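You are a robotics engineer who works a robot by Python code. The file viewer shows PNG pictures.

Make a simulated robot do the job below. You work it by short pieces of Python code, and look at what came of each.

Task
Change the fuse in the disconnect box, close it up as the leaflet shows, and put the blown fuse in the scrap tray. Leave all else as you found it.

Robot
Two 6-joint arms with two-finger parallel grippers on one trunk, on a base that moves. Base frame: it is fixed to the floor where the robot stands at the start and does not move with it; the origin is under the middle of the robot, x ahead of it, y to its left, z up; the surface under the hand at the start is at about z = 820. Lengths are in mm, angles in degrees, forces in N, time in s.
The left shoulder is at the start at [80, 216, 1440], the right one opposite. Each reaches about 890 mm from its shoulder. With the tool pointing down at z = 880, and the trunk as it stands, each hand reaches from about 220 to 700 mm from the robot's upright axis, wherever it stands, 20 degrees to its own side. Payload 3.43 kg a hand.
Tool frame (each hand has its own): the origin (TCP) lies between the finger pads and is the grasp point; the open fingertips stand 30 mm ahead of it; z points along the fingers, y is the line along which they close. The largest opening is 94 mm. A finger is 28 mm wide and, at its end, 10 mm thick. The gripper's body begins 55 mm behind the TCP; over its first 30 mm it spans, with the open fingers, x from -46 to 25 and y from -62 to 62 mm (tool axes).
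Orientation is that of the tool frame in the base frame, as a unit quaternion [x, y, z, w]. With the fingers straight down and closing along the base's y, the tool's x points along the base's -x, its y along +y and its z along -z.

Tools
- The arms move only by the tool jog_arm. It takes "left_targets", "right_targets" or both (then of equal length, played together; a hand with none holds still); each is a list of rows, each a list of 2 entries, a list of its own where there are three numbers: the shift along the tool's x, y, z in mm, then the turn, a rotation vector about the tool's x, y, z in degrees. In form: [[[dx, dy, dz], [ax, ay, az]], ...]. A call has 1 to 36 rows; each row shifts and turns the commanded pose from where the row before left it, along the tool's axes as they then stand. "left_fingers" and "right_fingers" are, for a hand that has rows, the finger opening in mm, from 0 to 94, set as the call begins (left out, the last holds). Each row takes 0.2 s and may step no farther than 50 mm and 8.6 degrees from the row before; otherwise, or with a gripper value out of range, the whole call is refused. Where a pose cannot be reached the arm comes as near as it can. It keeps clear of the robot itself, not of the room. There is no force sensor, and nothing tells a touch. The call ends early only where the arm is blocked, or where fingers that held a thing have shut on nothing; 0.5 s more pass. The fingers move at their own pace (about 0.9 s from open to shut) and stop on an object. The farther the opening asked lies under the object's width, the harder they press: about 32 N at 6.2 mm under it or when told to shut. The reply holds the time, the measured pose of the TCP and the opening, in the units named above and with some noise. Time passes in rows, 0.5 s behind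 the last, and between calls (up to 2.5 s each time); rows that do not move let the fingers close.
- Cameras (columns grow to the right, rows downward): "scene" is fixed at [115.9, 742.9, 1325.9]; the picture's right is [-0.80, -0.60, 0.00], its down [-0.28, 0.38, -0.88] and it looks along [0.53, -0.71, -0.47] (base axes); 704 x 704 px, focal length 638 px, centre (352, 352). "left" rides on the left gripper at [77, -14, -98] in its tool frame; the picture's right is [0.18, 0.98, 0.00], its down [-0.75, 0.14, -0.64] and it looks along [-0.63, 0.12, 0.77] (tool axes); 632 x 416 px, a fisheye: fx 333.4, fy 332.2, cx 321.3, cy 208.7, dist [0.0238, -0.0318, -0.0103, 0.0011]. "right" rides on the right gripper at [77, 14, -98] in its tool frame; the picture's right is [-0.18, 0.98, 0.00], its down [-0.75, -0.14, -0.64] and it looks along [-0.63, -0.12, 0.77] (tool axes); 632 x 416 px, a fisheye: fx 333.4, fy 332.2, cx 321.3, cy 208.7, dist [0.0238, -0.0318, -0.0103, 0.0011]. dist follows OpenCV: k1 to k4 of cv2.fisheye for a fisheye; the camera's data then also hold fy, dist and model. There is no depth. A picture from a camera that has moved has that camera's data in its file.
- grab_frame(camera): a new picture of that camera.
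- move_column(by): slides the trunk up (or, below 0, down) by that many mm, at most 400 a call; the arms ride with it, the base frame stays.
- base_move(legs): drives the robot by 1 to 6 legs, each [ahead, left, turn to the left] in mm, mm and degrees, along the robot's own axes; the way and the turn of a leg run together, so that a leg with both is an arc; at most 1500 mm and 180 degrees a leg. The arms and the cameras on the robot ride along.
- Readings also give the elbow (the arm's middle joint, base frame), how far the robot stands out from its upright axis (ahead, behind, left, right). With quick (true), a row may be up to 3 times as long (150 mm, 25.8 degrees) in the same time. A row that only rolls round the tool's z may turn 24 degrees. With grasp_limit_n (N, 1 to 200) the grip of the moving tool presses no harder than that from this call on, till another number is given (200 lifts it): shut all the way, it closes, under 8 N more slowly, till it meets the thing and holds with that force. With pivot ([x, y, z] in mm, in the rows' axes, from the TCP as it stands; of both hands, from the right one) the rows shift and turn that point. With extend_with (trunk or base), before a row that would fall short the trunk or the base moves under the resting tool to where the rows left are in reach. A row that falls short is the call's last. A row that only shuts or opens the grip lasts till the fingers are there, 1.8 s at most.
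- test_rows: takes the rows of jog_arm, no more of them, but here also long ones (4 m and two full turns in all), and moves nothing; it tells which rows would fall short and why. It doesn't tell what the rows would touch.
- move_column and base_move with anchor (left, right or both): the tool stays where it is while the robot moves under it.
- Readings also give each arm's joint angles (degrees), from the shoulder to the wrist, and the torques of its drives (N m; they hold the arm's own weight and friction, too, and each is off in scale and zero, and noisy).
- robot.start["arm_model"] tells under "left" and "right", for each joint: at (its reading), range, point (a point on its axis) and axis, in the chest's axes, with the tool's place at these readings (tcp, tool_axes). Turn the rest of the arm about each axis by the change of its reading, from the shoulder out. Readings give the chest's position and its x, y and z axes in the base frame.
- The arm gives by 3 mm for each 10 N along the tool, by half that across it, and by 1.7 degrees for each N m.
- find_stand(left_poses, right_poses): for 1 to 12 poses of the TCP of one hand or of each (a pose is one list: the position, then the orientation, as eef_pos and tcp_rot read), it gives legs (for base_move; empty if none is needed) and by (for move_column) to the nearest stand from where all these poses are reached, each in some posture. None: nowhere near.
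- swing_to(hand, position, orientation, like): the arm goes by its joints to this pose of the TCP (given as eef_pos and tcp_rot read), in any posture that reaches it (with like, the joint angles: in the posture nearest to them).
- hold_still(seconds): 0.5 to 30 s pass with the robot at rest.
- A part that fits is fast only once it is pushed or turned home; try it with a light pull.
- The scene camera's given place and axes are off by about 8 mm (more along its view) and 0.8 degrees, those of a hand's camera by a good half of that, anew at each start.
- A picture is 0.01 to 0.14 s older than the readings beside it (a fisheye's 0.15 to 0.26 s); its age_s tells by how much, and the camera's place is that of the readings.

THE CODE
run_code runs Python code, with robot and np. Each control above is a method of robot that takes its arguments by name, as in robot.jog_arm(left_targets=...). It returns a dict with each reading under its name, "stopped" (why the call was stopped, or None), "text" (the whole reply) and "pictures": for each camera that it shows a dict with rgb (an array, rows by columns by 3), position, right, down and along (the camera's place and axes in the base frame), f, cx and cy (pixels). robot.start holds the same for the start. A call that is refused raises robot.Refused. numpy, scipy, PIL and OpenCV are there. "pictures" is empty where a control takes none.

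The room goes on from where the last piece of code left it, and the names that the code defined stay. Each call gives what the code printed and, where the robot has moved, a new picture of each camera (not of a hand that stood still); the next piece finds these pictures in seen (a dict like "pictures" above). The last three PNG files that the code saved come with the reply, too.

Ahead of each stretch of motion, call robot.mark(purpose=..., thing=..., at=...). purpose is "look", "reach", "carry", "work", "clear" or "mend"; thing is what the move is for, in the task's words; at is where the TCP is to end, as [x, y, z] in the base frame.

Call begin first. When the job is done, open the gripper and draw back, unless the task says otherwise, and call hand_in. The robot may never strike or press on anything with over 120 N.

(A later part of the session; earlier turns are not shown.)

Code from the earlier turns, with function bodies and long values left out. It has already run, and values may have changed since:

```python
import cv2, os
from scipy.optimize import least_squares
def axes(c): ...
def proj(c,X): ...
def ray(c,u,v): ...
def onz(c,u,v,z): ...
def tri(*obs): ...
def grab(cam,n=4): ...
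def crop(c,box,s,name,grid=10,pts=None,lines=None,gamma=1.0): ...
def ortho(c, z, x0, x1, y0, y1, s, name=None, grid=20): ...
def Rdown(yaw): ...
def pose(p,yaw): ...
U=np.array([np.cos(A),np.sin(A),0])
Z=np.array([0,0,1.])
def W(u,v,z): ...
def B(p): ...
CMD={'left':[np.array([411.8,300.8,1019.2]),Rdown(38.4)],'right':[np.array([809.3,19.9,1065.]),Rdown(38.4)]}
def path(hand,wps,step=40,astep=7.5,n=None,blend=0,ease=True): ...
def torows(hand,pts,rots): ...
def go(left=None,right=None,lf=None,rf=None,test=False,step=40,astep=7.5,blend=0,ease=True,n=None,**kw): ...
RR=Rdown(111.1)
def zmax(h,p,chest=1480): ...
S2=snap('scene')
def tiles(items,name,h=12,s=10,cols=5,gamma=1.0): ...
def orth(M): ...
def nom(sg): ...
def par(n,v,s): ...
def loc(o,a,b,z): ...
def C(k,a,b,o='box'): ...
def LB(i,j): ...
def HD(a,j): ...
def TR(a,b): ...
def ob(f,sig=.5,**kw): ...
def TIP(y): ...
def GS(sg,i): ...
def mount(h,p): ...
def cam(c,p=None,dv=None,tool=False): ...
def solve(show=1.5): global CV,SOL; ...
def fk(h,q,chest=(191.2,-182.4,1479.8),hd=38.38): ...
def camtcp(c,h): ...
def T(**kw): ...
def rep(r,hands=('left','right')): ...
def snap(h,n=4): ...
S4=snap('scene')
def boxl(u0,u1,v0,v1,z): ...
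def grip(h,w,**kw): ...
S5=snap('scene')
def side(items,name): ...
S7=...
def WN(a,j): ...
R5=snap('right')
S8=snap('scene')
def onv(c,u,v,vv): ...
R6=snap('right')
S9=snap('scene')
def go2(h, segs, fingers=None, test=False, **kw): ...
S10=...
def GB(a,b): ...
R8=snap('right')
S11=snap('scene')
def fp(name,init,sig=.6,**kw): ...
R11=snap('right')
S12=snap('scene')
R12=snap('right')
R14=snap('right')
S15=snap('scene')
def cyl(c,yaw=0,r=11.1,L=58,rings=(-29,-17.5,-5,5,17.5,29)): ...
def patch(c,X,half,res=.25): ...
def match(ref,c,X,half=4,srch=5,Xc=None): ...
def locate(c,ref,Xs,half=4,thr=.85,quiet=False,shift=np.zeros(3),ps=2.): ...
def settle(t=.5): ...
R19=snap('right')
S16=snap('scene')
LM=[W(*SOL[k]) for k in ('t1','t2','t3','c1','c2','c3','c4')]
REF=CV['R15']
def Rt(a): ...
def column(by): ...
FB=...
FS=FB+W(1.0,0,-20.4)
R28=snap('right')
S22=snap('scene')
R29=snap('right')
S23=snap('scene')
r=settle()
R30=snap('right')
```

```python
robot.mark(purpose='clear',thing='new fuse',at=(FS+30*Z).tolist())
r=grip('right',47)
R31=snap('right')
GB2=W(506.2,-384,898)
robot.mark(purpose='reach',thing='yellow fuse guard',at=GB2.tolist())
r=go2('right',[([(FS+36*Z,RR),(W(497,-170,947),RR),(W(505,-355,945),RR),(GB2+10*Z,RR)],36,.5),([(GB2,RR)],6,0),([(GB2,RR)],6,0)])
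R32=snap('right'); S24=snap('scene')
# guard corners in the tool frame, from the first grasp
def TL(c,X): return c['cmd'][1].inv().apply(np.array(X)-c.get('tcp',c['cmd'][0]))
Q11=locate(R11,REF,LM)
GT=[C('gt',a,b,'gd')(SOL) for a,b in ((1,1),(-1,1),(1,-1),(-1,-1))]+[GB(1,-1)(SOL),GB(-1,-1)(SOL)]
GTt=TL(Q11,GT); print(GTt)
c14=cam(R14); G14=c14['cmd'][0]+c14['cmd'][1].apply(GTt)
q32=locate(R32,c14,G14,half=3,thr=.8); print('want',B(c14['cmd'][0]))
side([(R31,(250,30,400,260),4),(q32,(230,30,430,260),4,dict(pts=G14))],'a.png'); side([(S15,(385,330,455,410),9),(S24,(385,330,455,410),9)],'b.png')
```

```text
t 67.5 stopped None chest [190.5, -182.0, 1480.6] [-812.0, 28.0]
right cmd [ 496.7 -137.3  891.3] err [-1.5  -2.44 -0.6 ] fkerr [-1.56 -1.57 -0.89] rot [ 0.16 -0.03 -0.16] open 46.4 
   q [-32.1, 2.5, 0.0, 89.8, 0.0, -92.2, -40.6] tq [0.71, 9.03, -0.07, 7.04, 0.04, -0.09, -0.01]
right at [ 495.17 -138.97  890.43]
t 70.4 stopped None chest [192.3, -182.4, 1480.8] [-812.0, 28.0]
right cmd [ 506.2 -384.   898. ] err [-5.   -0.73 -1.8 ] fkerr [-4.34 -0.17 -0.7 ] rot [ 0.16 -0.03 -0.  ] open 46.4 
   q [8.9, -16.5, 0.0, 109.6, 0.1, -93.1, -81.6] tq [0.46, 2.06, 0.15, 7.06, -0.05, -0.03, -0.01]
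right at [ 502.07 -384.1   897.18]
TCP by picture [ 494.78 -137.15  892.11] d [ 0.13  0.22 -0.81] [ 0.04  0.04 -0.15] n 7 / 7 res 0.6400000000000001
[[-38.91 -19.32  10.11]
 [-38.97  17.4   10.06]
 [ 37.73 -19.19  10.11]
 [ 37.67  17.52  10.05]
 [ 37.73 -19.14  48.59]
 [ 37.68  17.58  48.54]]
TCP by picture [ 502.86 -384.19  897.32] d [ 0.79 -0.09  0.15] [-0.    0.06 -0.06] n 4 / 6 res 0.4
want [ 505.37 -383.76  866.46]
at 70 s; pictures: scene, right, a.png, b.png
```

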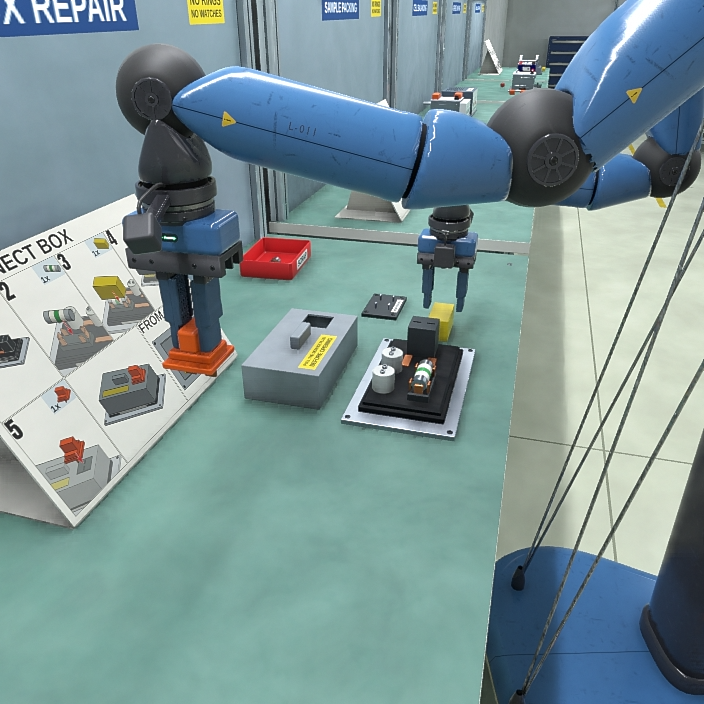

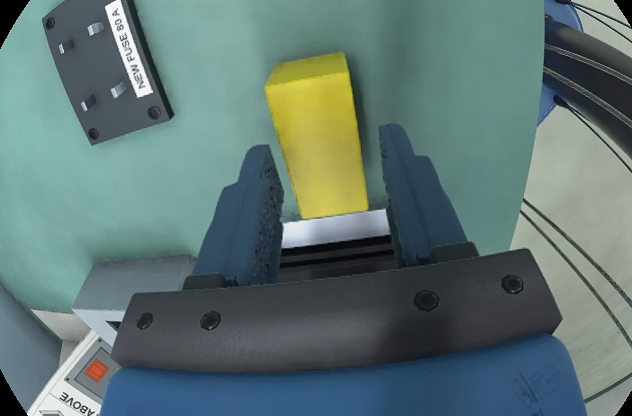

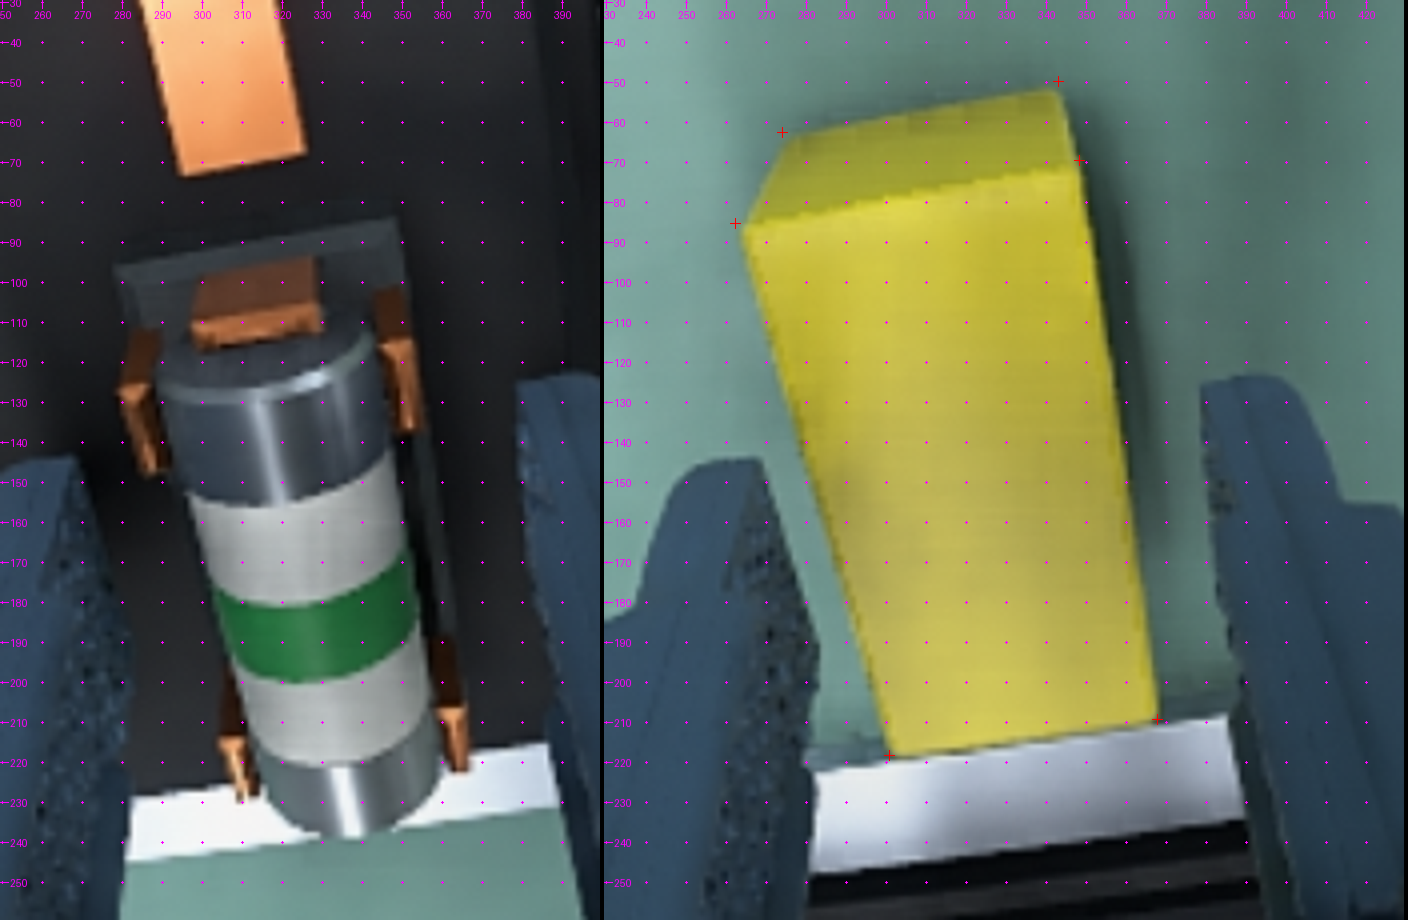

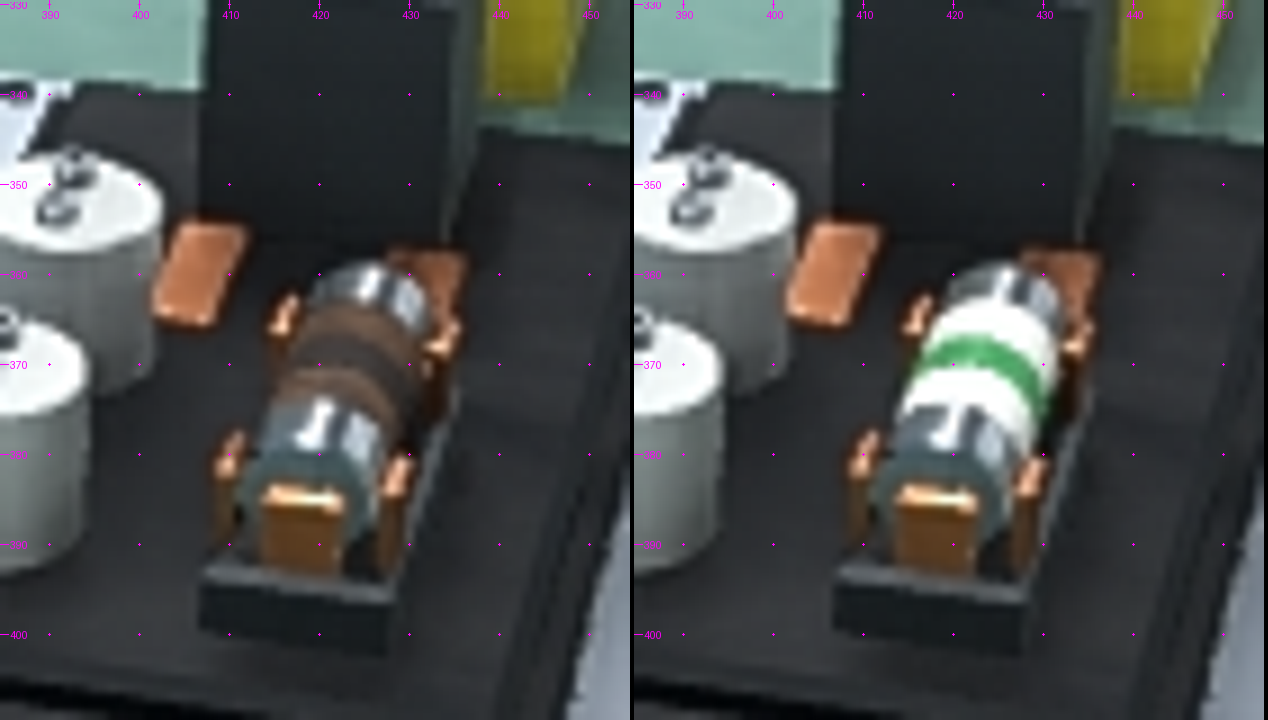

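```python
CMD['right'][0]=CMD['right'][0]+W(-2,0,-.5)
GC=CMD['right'][0]+W(2.4,.5,-30.5)
robot.mark(purpose='reach',thing='yellow fuse guard',at=W(505.7,-383.6,866.8).tolist())
r=go2('right',[([(GC+22*Z,RR)],10,0),([(GC+3*Z,RR)],10,0),([(GC,RR)],4,0)])
R33=snap('right'); q33=locate(R33,c14,G14,half=3,thr=.8)
e=B(q33['tcp'])-[505.7,-383.6,866.8]; print(e)
if np.abs(e).max()<2.5: r=grip('right',0)
R34=snap('right')
side([(R11,(250,50,400,270),4),(R34,(250,50,400,270),4)],'a.png')
```

```text
t 71.5 stopped None chest [192.2, -182.4, 1480.8] [-812.0, 28.0]
right cmd [ 506.6 -383.5  867. ] err [-0.56 -2.02  0.9 ] fkerr [-0.1  -1.34  0.68] rot [ 0.16 -0.03 -0.  ] open 46.4 
   q [9.2, -15.3, 0.0, 103.3, 0.1, -88.0, -81.9] tq [0.9, 2.23, -0.61, 6.66, -0.05, -0.09, 0.0]
right at [ 506.51 -384.79  867.53]
TCP by picture [ 506.5  -384.29  868.95] d [-0.01  0.49  1.41] [-0.04 -0.01 -0.05] n 6 / 6 res 0.9199999999999999
[ 0.8  -0.69  2.15]
t 72.5 stopped None chest [192.0, -182.5, 1480.8] [-812.0, 28.0]
right cmd [ 506.6 -383.5  867. ] err [-0.3  -1.91  0.6 ] fkerr [ 0.88 -1.2   0.57] rot [ 0.  0. -0.] open 36.1 
   q [9.2, -15.2, 0.0, 103.2, 0.1, -87.9, -81.9] tq [0.77, 2.64, -0.27, 6.56, -0.01, 0.04, -0.01]
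right at [ 507.2  -384.67  867.34]
at 73 s; pictures: scene, right, a.png
```

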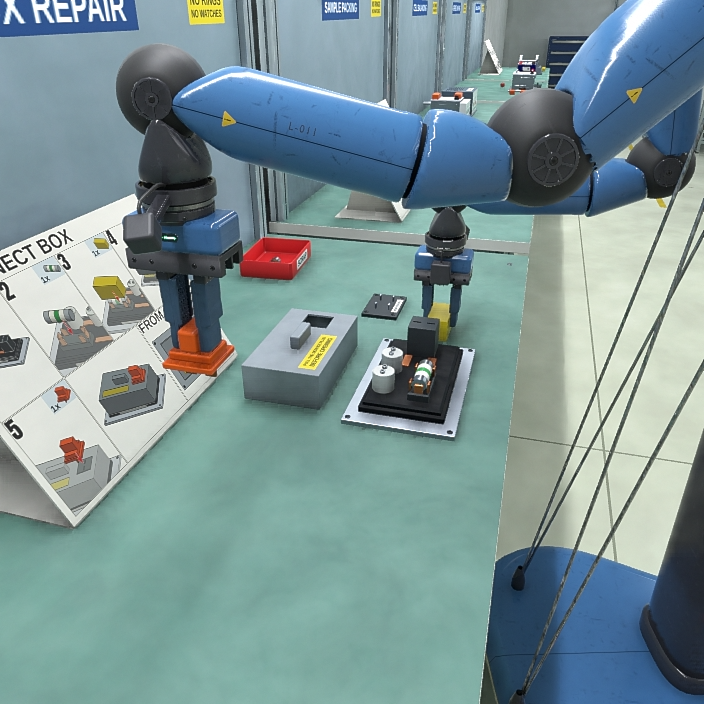

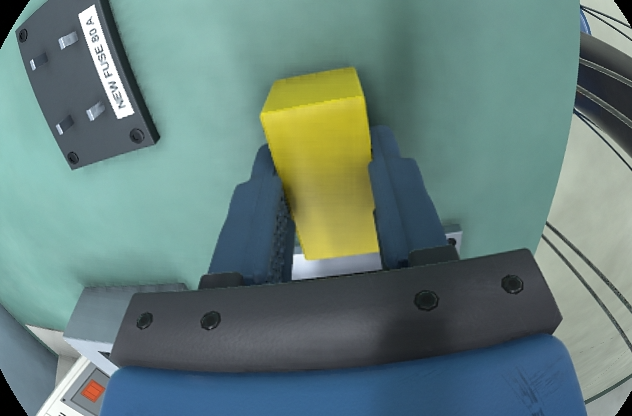

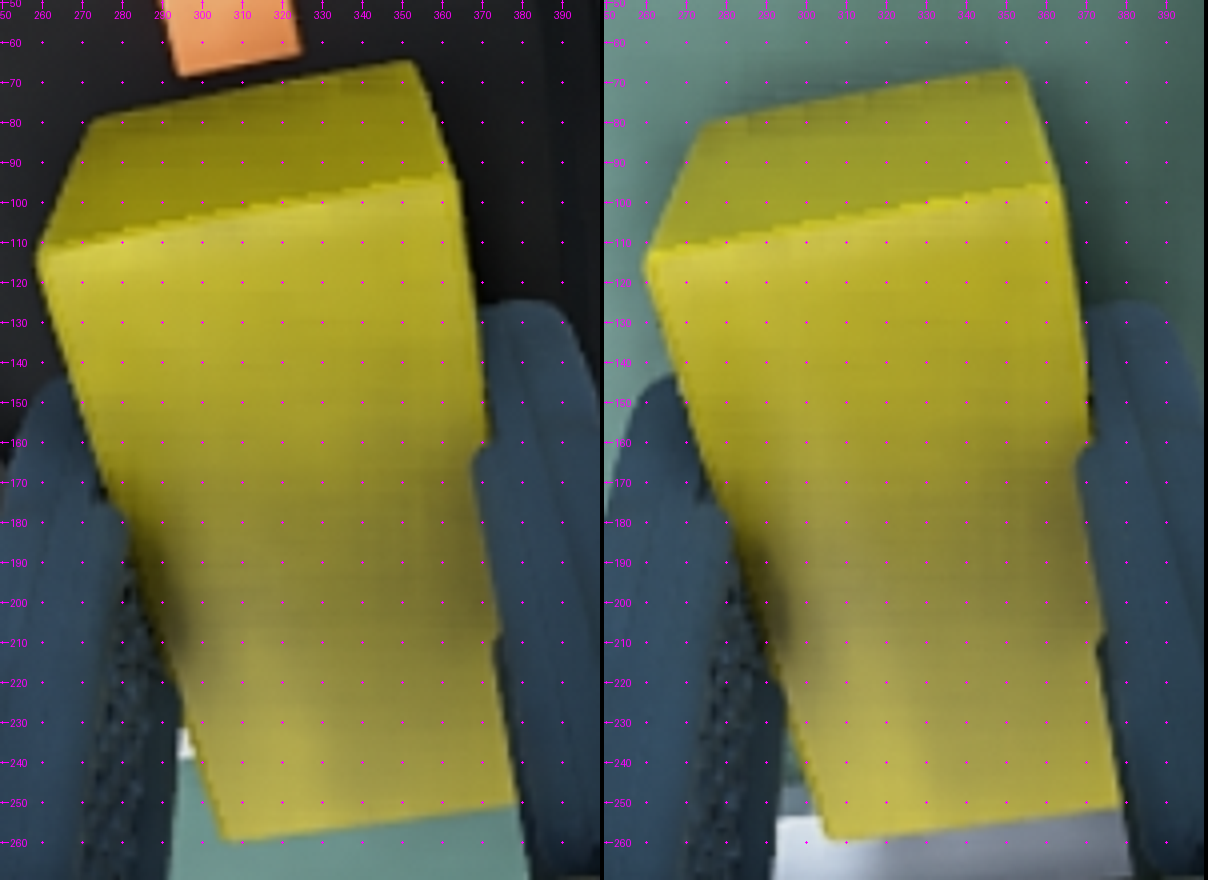

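```python
def inhand(c,ref,Xs,half=3,thr=.6):
    # where the TCP must be for the held part to sit as in the reference view
    d=dict(c); d['cmd']=[ref['tcp'],ref['cmd'][1]]; rf=cam(dict(ref,cmd=d['cmd'])); d=cam(d)
    ms=[(X,*match(rf,d,X,half)) for X in Xs]; ok=[m for m in ms if m[2]>thr]
    o=least_squares(lambda t:np.concatenate([proj(d,X-t)[0]-uv for X,uv,s in ok]+[t/5]),np.zeros(3),loss='soft_l1',f_scale=.4)
    print('in hand',B(o.x),[round(float(m[2]),2) for m in ms],o.fun[:-3].round(1)); return ref['tcp']+o.x
def ymask(c):
    g=c['rgb'].astype(float); y=np.clip(((g[...,0]+g[...,1])/2-g[...,2]-30)*3,0,255).astype(np.uint8); return dict(c,rgb=np.dstack([y,y,y]))
GOAL=inhand(ymask(R34),ymask(Q11),[GT[0],GT[4],GT[5],GT[1]]); print(B(GOAL))
GH=GOAL+W(.3,.3,40)
robot.mark(purpose='carry',thing='yellow fuse guard',at=GH.tolist())
r=go2('right',[([(GC+60*Z,RR),(W(504,-345,964),RR),(W(495.5,-165,963),RR),(GH+12*Z,RR)],36,.5),([(GH,RR)],5,0),([(GH,RR)],5,0)])
R35=snap('right'); S25=snap('scene'); q35=locate(R35,REF,LM); GOAL=inhand(ymask(R35),ymask(Q11),[GT[0],GT[4],GT[5],GT[1]]); print('to go',B(GOAL-q35['tcp']))
side([(R12,(230,20,400,270),3.5),(R35,(230,20,400,270),3.5)],'a.png'); side([(S25,(375,300,465,425),7)],'b.png')
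```

```text
in hand [ 0.21 -1.02  0.74] [1.0, 1.0, 1.0, 1.0] [ 0.6  0.4 -0.3  0.2 -0.2 -0.2  0.1 -0.5]
[ 494.99 -138.17  892.84]
t 75.8 stopped None chest [192.3, -182.1, 1480.8] [-812.0, 28.0]
right cmd [ 495.29 -137.87  932.84] err [ 0.57  0.13 -0.84] fkerr [0.42 0.22 0.13] rot [ 0.  0. -0.] open 36.1 
   q [-32.1, 2.7, 0.0, 97.2, 0.1, -99.9, -40.6] tq [0.7, 9.14, -0.41, 6.75, -0.06, -0.09, -0.06]
right at [ 495.9  -137.53  932.74]
TCP by picture [ 495.67 -137.94  932.05] d [-0.23 -0.4  -0.68] [ 0.03  0.01 -0.04] n 7 / 7 res 0.2
in hand [ 0.3  -0.53  0.22] [0.99, 0.99, 1.0, 1.0] [ 0.6  0.3 -0.4  0.4 -0.4 -0.2  0.4 -0.5]
to go [ -0.59   0.25 -39.73]
at 76 s; pictures: scene, right, a.png, b.png
```

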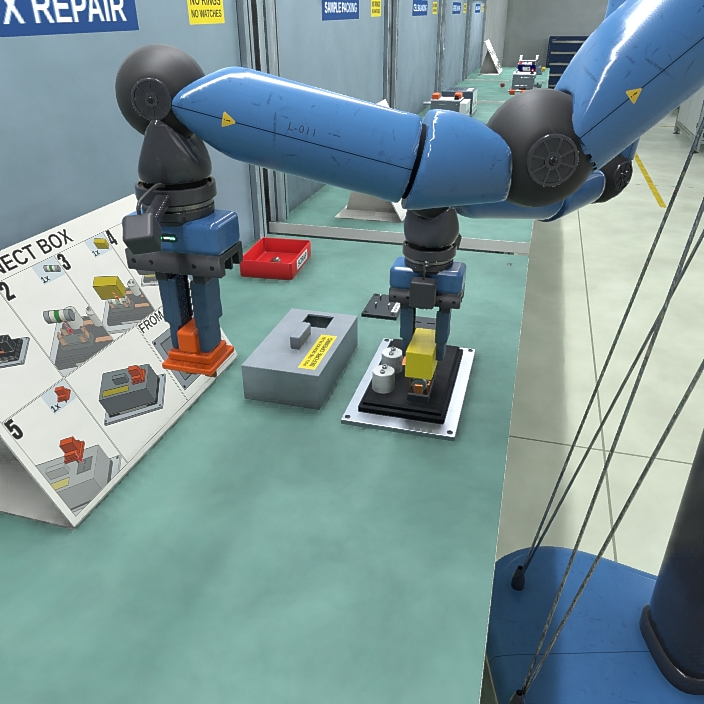

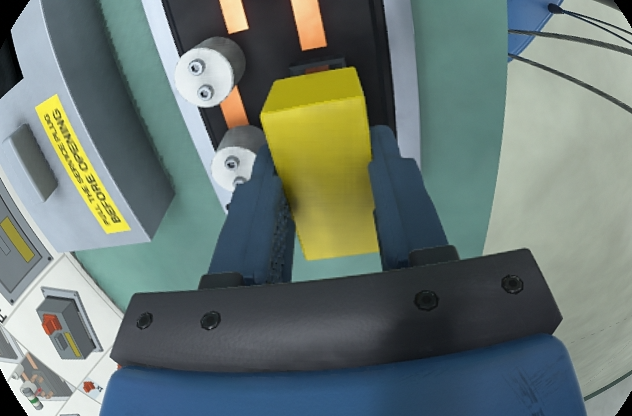

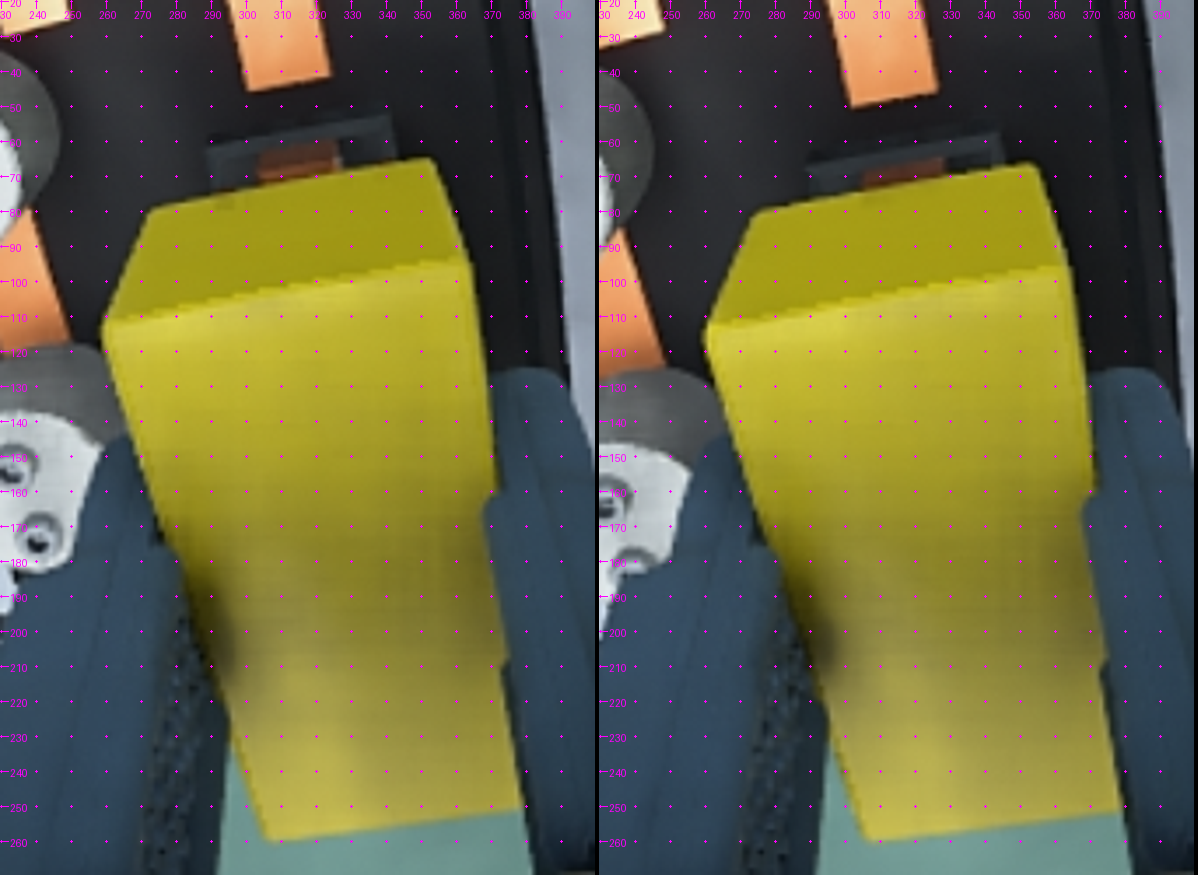

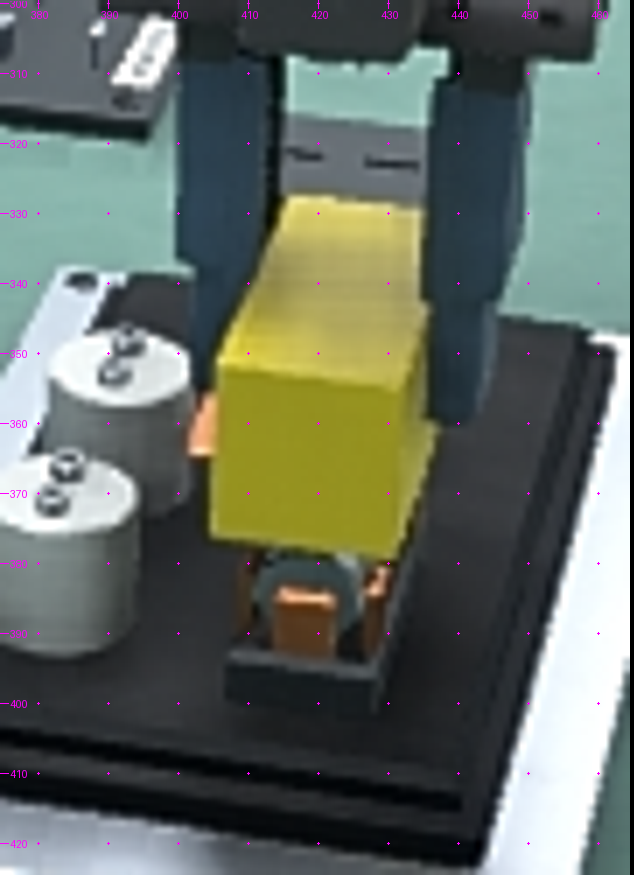

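```python
GS_=GH+W(-.5,.1,-39.6)
robot.mark(purpose='work',thing='yellow fuse guard',at=GS_.tolist())
r=go2('right',[([(GS_+30*Z,RR)],5,0),([(GS_-5*Z,RR)],4.4,0),([(GS_-5*Z,RR)],4,0)])
R36=snap('right'); S26=snap('scene'); q36=locate(R36,REF,LM); GOAL=inhand(ymask(R36),ymask(Q11),[GT[0],GT[4],GT[5],GT[1]]); print('to go',B(GOAL-q36['tcp']))
side([(R11,(230,20,400,270),3.5),(R36,(230,20,400,270),3.5)],'a.png'); side([(S12,(385,330,455,410),9),(S26,(385,330,455,410),9)],'b.png')
```

```text
t 78.1 stopped None chest [190.5, -184.4, 1480.3] [-812.0, 28.0]
right cmd [ 494.79 -137.77  888.24] err [ 2.15 -0.5   5.26] fkerr [1.68 0.45 4.68] rot [-0.03 -0.16 -0.16] open 36.1 
   q [-32.1, 2.8, 0.0, 89.9, 0.0, -92.6, -40.6] tq [0.76, 5.51, -0.16, 4.53, 0.37, 0.22, -0.05]
right at [ 496.37 -137.56  893.14]
TCP by picture [ 495.61 -138.11  892.44] d [-0.76 -0.55 -0.7 ] [ 0.04  0.05 -0.14] n 7 / 7 res 0.52
in hand [ 0.25 -0.82  0.52] [0.99, 1.0, 0.99, 1.0] [ 0.7  0.3 -0.4  0.2 -0.3 -0.1  0.3 -0.5]
to go [-0.58  0.14  0.18]
at 78 s; pictures: scene, right, a.png, b.png
```

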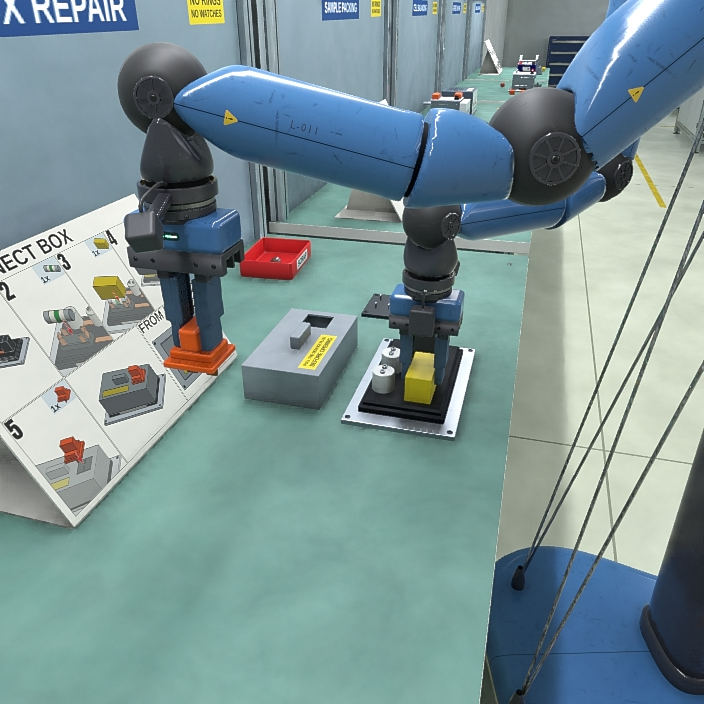

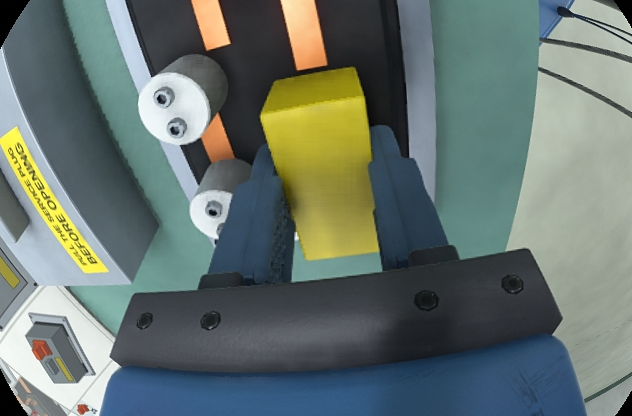

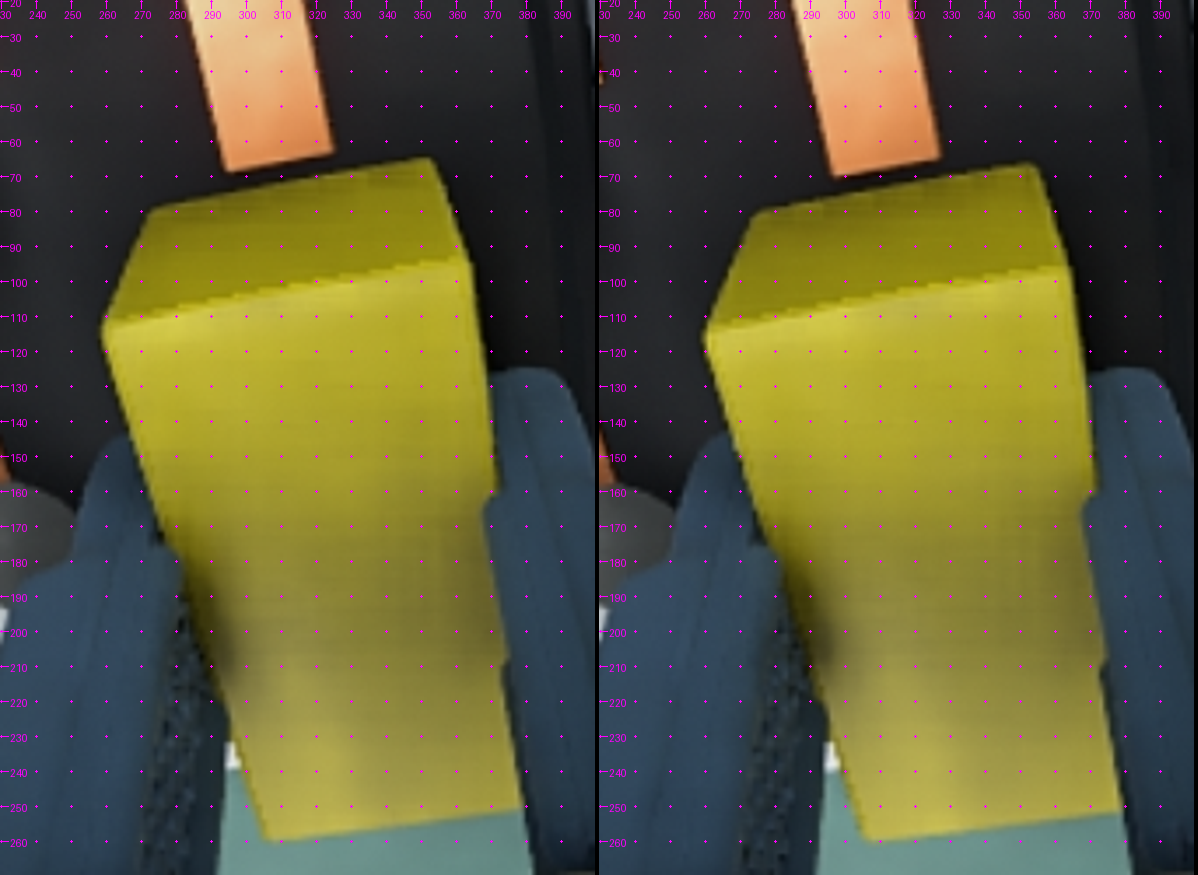

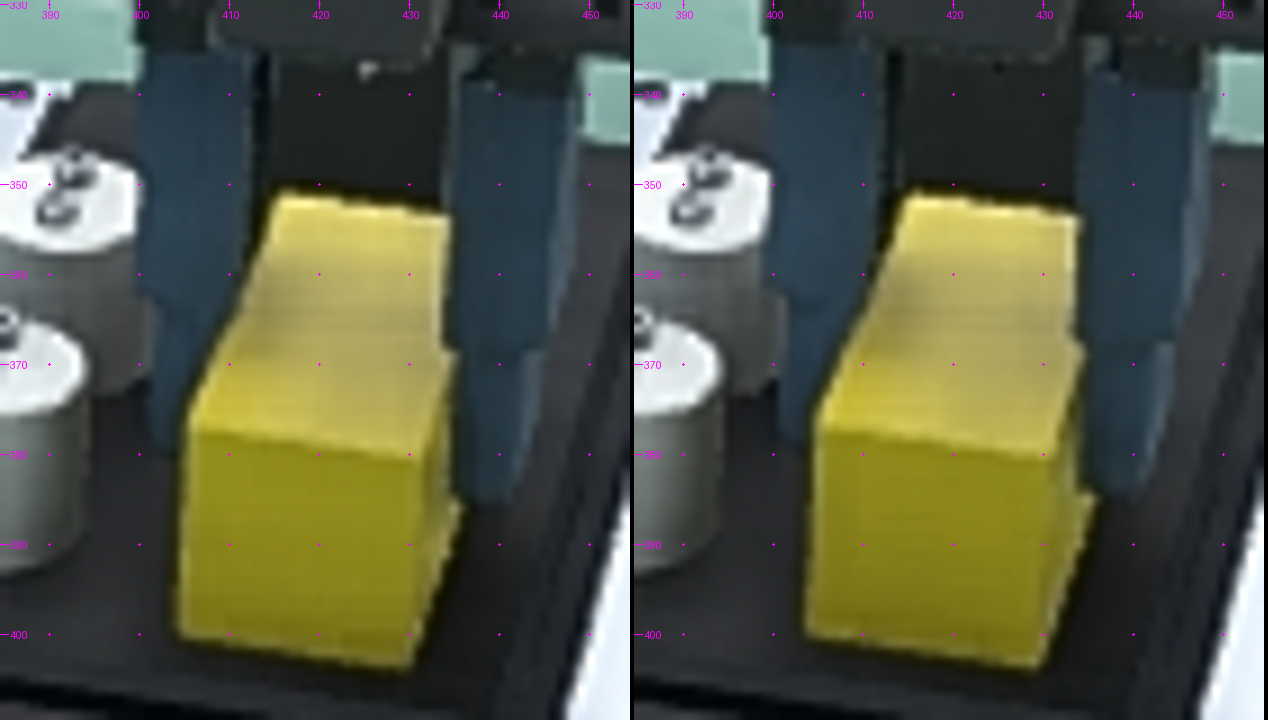

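```python
def shift(a,b,box):
    x0,y0,x1,y1=box; A_=a['rgb'][y0:y1,x0:x1].astype(np.float32).mean(2); B_=b['rgb'][y0-3:y1+3,x0-3:x1+3].astype(np.float32).mean(2)
    M=np.array([[1,0,3],[0,1,3]],np.float32)
    cc,M=cv2.findTransformECC(A_,B_,M,cv2.MOTION_TRANSLATION,(3,100,1e-6),None,1); return (M[:,2]-3).round(2),round(cc,3)
gb=(399,388,434,408); pb=(338,408,356,426); lb=(354,362,380,400); lb2=(415,355,455,390)
print('guard on gripping',shift(S11,S12,gb),'ref',shift(S11,S12,pb)); print('guard now vs original',shift(S11,S26,gb),shift(S11,S26,pb),shift(S11,S10,gb))
print('lid on gripping',shift(S7,S8,lb),shift(S7,S8,lb2),'ref',shift(S7,S8,pb)); print('lid start->plug out',shift(S2,S7,lb),shift(S2,S7,lb2))
print('plug on gripping',shift(S4,S5,(400,318,412,331)),shift(S4,S5,(426,322,444,334)))
fb=(411,373,427,383); print('fuse',shift(S15,S16,fb),shift(S16,S23,fb),shift(S15,S24,(411,376,427,383)))
```

```text
guard on gripping (array([0.3 , 0.11], dtype=float32), 0.981) ref (array([-0.03, -0.06], dtype=float32), 0.994)
guard now vs original (array([0.  , 0.06], dtype=float32), 0.991) (array([-0.04, -0.06], dtype=float32), 0.994) (array([ 0., -0.], dtype=float32), 1.0)
lid on gripping (array([-0.38,  0.04], dtype=float32), 0.992) (array([-0.44,  0.06], dtype=float32), 0.911) ref (array([-0., -0.], dtype=float32), 1.0)
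lid start->plug out (array([ 0.01, -0.08], dtype=float32), 0.999) (array([ 0.06, -0.01], dtype=float32), 0.98)
plug on gripping (array([-0.03,  0.2 ], dtype=float32), 0.968) (array([-0.3 , -0.05], dtype=float32), 0.934)
fuse (array([-0.12,  0.35], dtype=float32), 0.883) (array([ 0.  , -0.05], dtype=float32), 0.771) (array([-0.06,  0.09], dtype=float32), 0.918)
at 78 s; pictures: none, as the robot has not moved
```

```python
robot.mark(purpose='work',thing='yellow fuse guard',at=GS_.tolist())
r=go2('right',[([(GS_-7.5*Z,RR)],2.5,0),([(GS_-7.5*Z,RR)],2.5,0)])
c=snap('right'); locate(c,REF,LM)
r=go2('right',[([(GS_+2.0*Z+.4*U,RR)],2.4,0)]); r=settle(); rep(r,['right'])
R37=snap('right'); S27=snap('scene'); q37=locate(R37,REF,LM); print(shift(S11,S27,gb))
```

```text
t 78.5 stopped None chest [190.9, -184.5, 1480.3] [-812.0, 28.0]
right cmd [ 494.79 -137.77  885.74] err [ 2.15 -0.5   7.76] fkerr [1.96 0.22 7.18] rot [ 0.06 -0.09 -0.16] open 36.1 
   q [-32.1, 2.8, 0.0, 89.9, -0.1, -92.6, -40.6] tq [0.38, 3.41, -0.32, 1.72, 0.46, 0.59, -0.06]
right at [ 496.51 -137.71  893.12]
TCP by picture [ 495.56 -138.14  892.5 ] d [-0.95 -0.43 -0.62] [ 0.03  0.05 -0.12] n 7 / 7 res 0.52
t 79.5 stopped None chest [193.3, -181.8, 1481.1] [-812.0, 28.0]
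right cmd [ 495.19 -137.77  895.24] err [ 1.75 -0.5  -1.64] fkerr [-0.12 -0.73 -1.49] rot [-0.03 -0.16 -0.16] open 36.1 
   q [-32.2, 2.5, 0.0, 90.4, -0.1, -92.8, -40.5] tq [-0.17, 11.0, 0.05, 8.52, 0.41, 0.1, -0.14]
t 80.0 stopped None chest [193.3, -182.0, 1481.3] [-812.0, 28.0]
right cmd [ 495.19 -137.77  895.24] err [ 1.75 -0.5  -1.64] fkerr [ 0.29 -0.25 -1.4 ] rot [-0.03 -0.16 -0.16] open 36.1 
   q [-32.2, 2.6, 0.0, 90.3, -0.1, -92.8, -40.5] tq [0.08, 11.36, -0.18, 8.3, 0.33, 0.35, -0.04]
right at [ 495.77 -137.98  893.71]
TCP by picture [ 495.57 -138.1   892.51] d [-0.2  -0.13 -1.2 ] [ 0.04  0.05 -0.15] n 7 / 7 res 0.5599999999999999
(array([-0.05,  0.03], dtype=float32), 0.985)
at 80 s; pictures: scene
```

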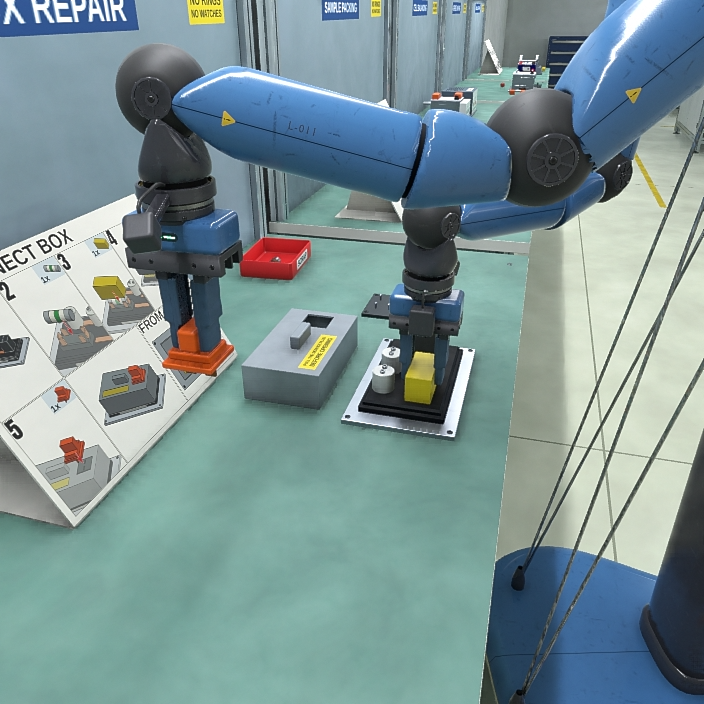

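```python
robot.mark(purpose='clear',thing='yellow fuse guard',at=(GS_+35*Z).tolist())
r=grip('right',47)
LB2=W(693.6,-178.6,936)
robot.mark(purpose='reach',thing='lid of the disconnect box',at=LB2.tolist())
r=go2('right',[([(GS_+.6*U+24*Z,RR)],12,0),([(GS_+.6*U+42*Z,RR),(W(530,-145,952),RR),(W(680,-176,948),RR),(LB2+5*Z,RR)],36,.5),([(LB2,RR)],6,0),([(LB2,RR)],6,0)])
R38=snap('right'); S28=snap('scene'); print('guard',shift(S11,S28,gb))
c8=cam(R8); LP=[onz(c8,*uv,874.3) for uv in [(247,62.3),(364,40.5),(372,95),(434,87.5)]]; print(B(LP))
q38=locate(R38,c8,LP,half=4,thr=.8); print('want',B(c8['cmd'][0]))
crop(q38,(200,0,470,260),4,'a.png',pts=LP)
```

```text
t 81.0 stopped None chest [193.0, -181.8, 1481.4] [-812.0, 28.0]
right cmd [ 495.19 -137.77  895.24] err [ 0.32 -0.05 -0.94] fkerr [ 0.24  0.24 -0.19] rot [-0.03 -0.16 -0.16] open 47.2 
   q [-32.2, 2.7, 0.0, 90.4, 0.0, -93.1, -40.5] tq [1.06, 9.3, 0.08, 6.96, -0.02, -0.15, -0.01]
t 83.6 stopped None chest [192.6, -182.6, 1480.3] [-812.0, 28.0]
right cmd [ 693.6 -178.6  936. ] err [-0.63 -0.26 -0.3 ] fkerr [-0.94 -0.05 -0.4 ] rot [ 0.  0. -0.] open 47.2 
   q [-11.6, 24.4, 0.0, 67.8, 0.0, -92.2, -61.1] tq [0.08, 14.85, -0.08, 7.24, -0.15, -0.06, -0.08]
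right at [ 692.77 -178.5   935.66]
guard (array([ 0.07, -0.02], dtype=float32), 0.992)
[[ 716.84 -228.93  874.3 ]
 [ 670.58 -228.64  874.3 ]
 [ 670.43 -205.36  874.3 ]
 [ 644.01 -205.34  874.3 ]]
TCP by picture [ 692.4  -179.59  936.42] d [-0.36 -1.09  0.75] [-0.01  0.01 -0.02] n 4 / 4 res 0.12
want [ 693.42 -178.46  908.53]
at 84 s; pictures: scene, right, a.png
```

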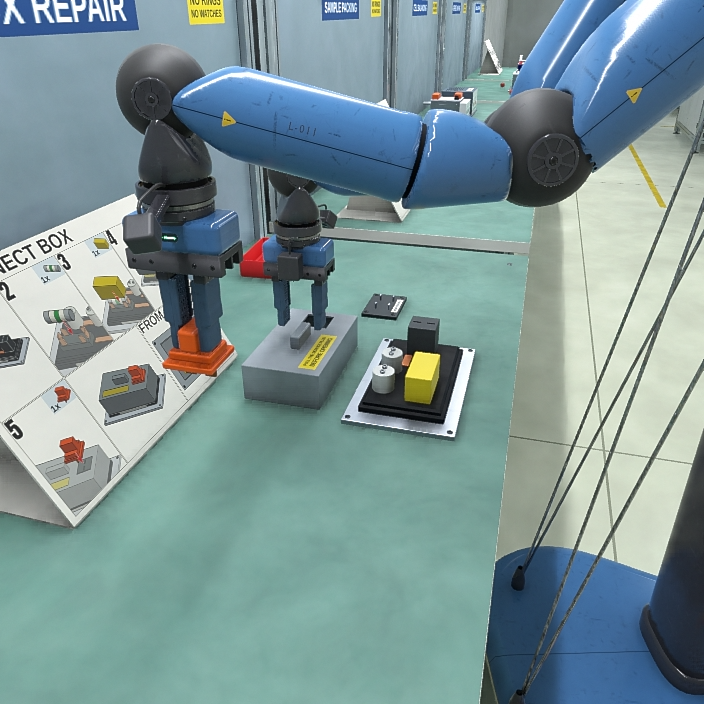

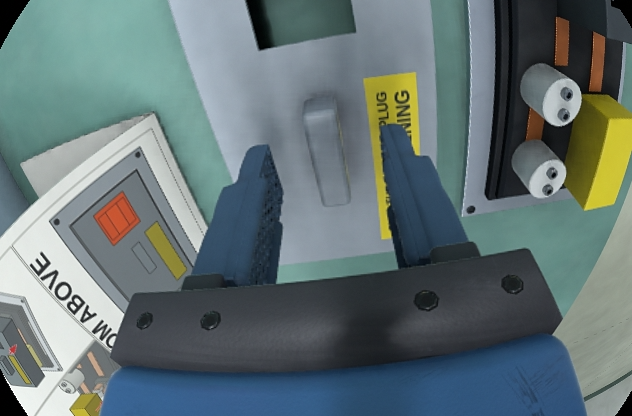

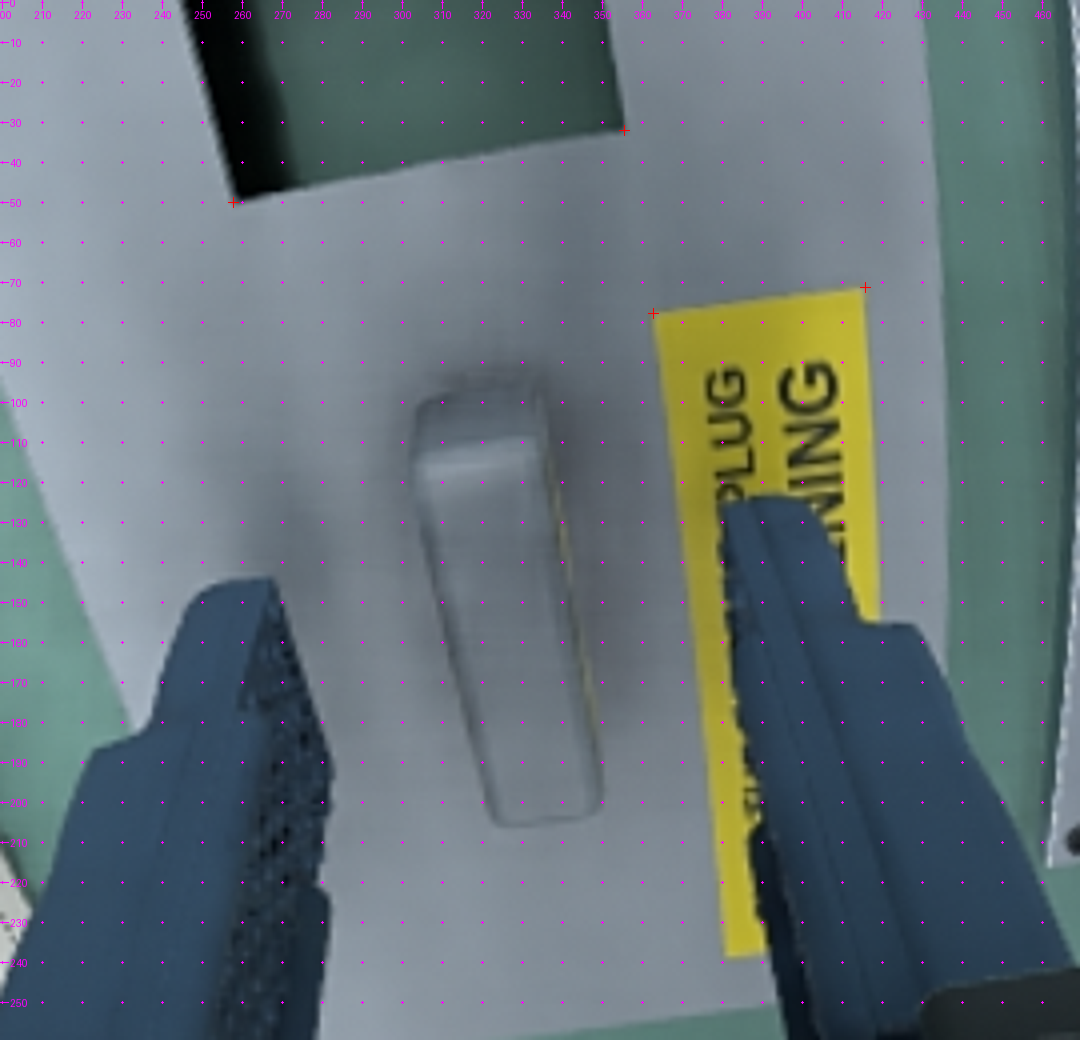

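```python
LC=LB2+W(1,1,-27.6)
robot.mark(purpose='reach',thing='lid of the disconnect box',at=LC.tolist())
r=go2('right',[([(LC+3*Z,RR)],9,0),([(LC,RR)],4,0)],fingers=32)
r=grip('right',0)
R39=snap('right'); q39=locate(R39,c8,LP,half=4,thr=.8)
if 14.5<r['right_opening']<17:
    LH=W(515.3,-178.6,993)
    robot.mark(purpose='carry',thing='lid of the disconnect box',at=LH.tolist())
    r=go2('right',[([(LC+58*Z,RR),(W(668,-178.5,1003),RR),(W(530,-178.5,1006),RR)],33,.5),([(LH+9*Z,RR)],8,0),([(LH,RR)],5,0),([(LH,RR)],5,0)])
    R40=snap('right'); S29=snap('scene')
    side([(R5,(220,0,450,130),3),(R6,(220,0,450,130),3)],'a.png');side([(R39,(220,0,450,130),3),(R40,(220,0,450,130),3)],'b.png'); side([(S9,(335,255,485,445),4.5),(S29,(335,255,485,445),4.5)],'c.png')
```

```text
t 84.7 stopped None chest [192.7, -182.6, 1480.3] [-812.0, 28.0]
right cmd [ 694.6 -177.6  908.4] err [ 0.38  0.32 -1.2 ] fkerr [0.25 1.15 0.12] rot [ 0.  0. -0.] open 32.0 
   q [-11.7, 25.6, 0.0, 61.0, 0.0, -86.5, -61.0] tq [0.92, 15.36, -0.17, 6.64, -0.07, -0.02, 0.0]
t 85.5 stopped None chest [192.7, -182.5, 1480.3] [-812.0, 28.0]
right cmd [ 694.6 -177.6  908.4] err [-0.23  0.13 -1.  ] fkerr [-1.02  0.45 -0.54] rot [ 0.  0. -0.] open 16.0 
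   q [-11.7, 25.4, 0.0, 61.2, 0.0, -86.6, -61.0] tq [0.5, 14.21, 0.32, 6.54, -0.01, -0.23, -0.02]
right at [ 693.9  -177.07  907.93]
TCP by picture [ 693.45 -177.25  908.43] d [-0.45 -0.18  0.5 ] [-0.    0.02 -0.05] n 4 / 4 res 0.24
t 88.4 stopped None chest [191.5, -182.1, 1480.1] [-812.0, 28.0]
right cmd [ 515.3 -178.6  993. ] err [-0.34 -1.03 -0.4 ] fkerr [-0.63 -0.41  0.04] rot [ 0.  0. -0.] open 16.0 
   q [-25.5, 1.5, 0.0, 109.5, 0.0, -110.9, -47.2] tq [0.07, 8.19, -0.05, 7.54, -0.08, -0.02, 0.02]
right at [ 515.03 -179.26  992.9 ]
at 88 s; pictures: scene, right, a.png, b.png, c.png
```

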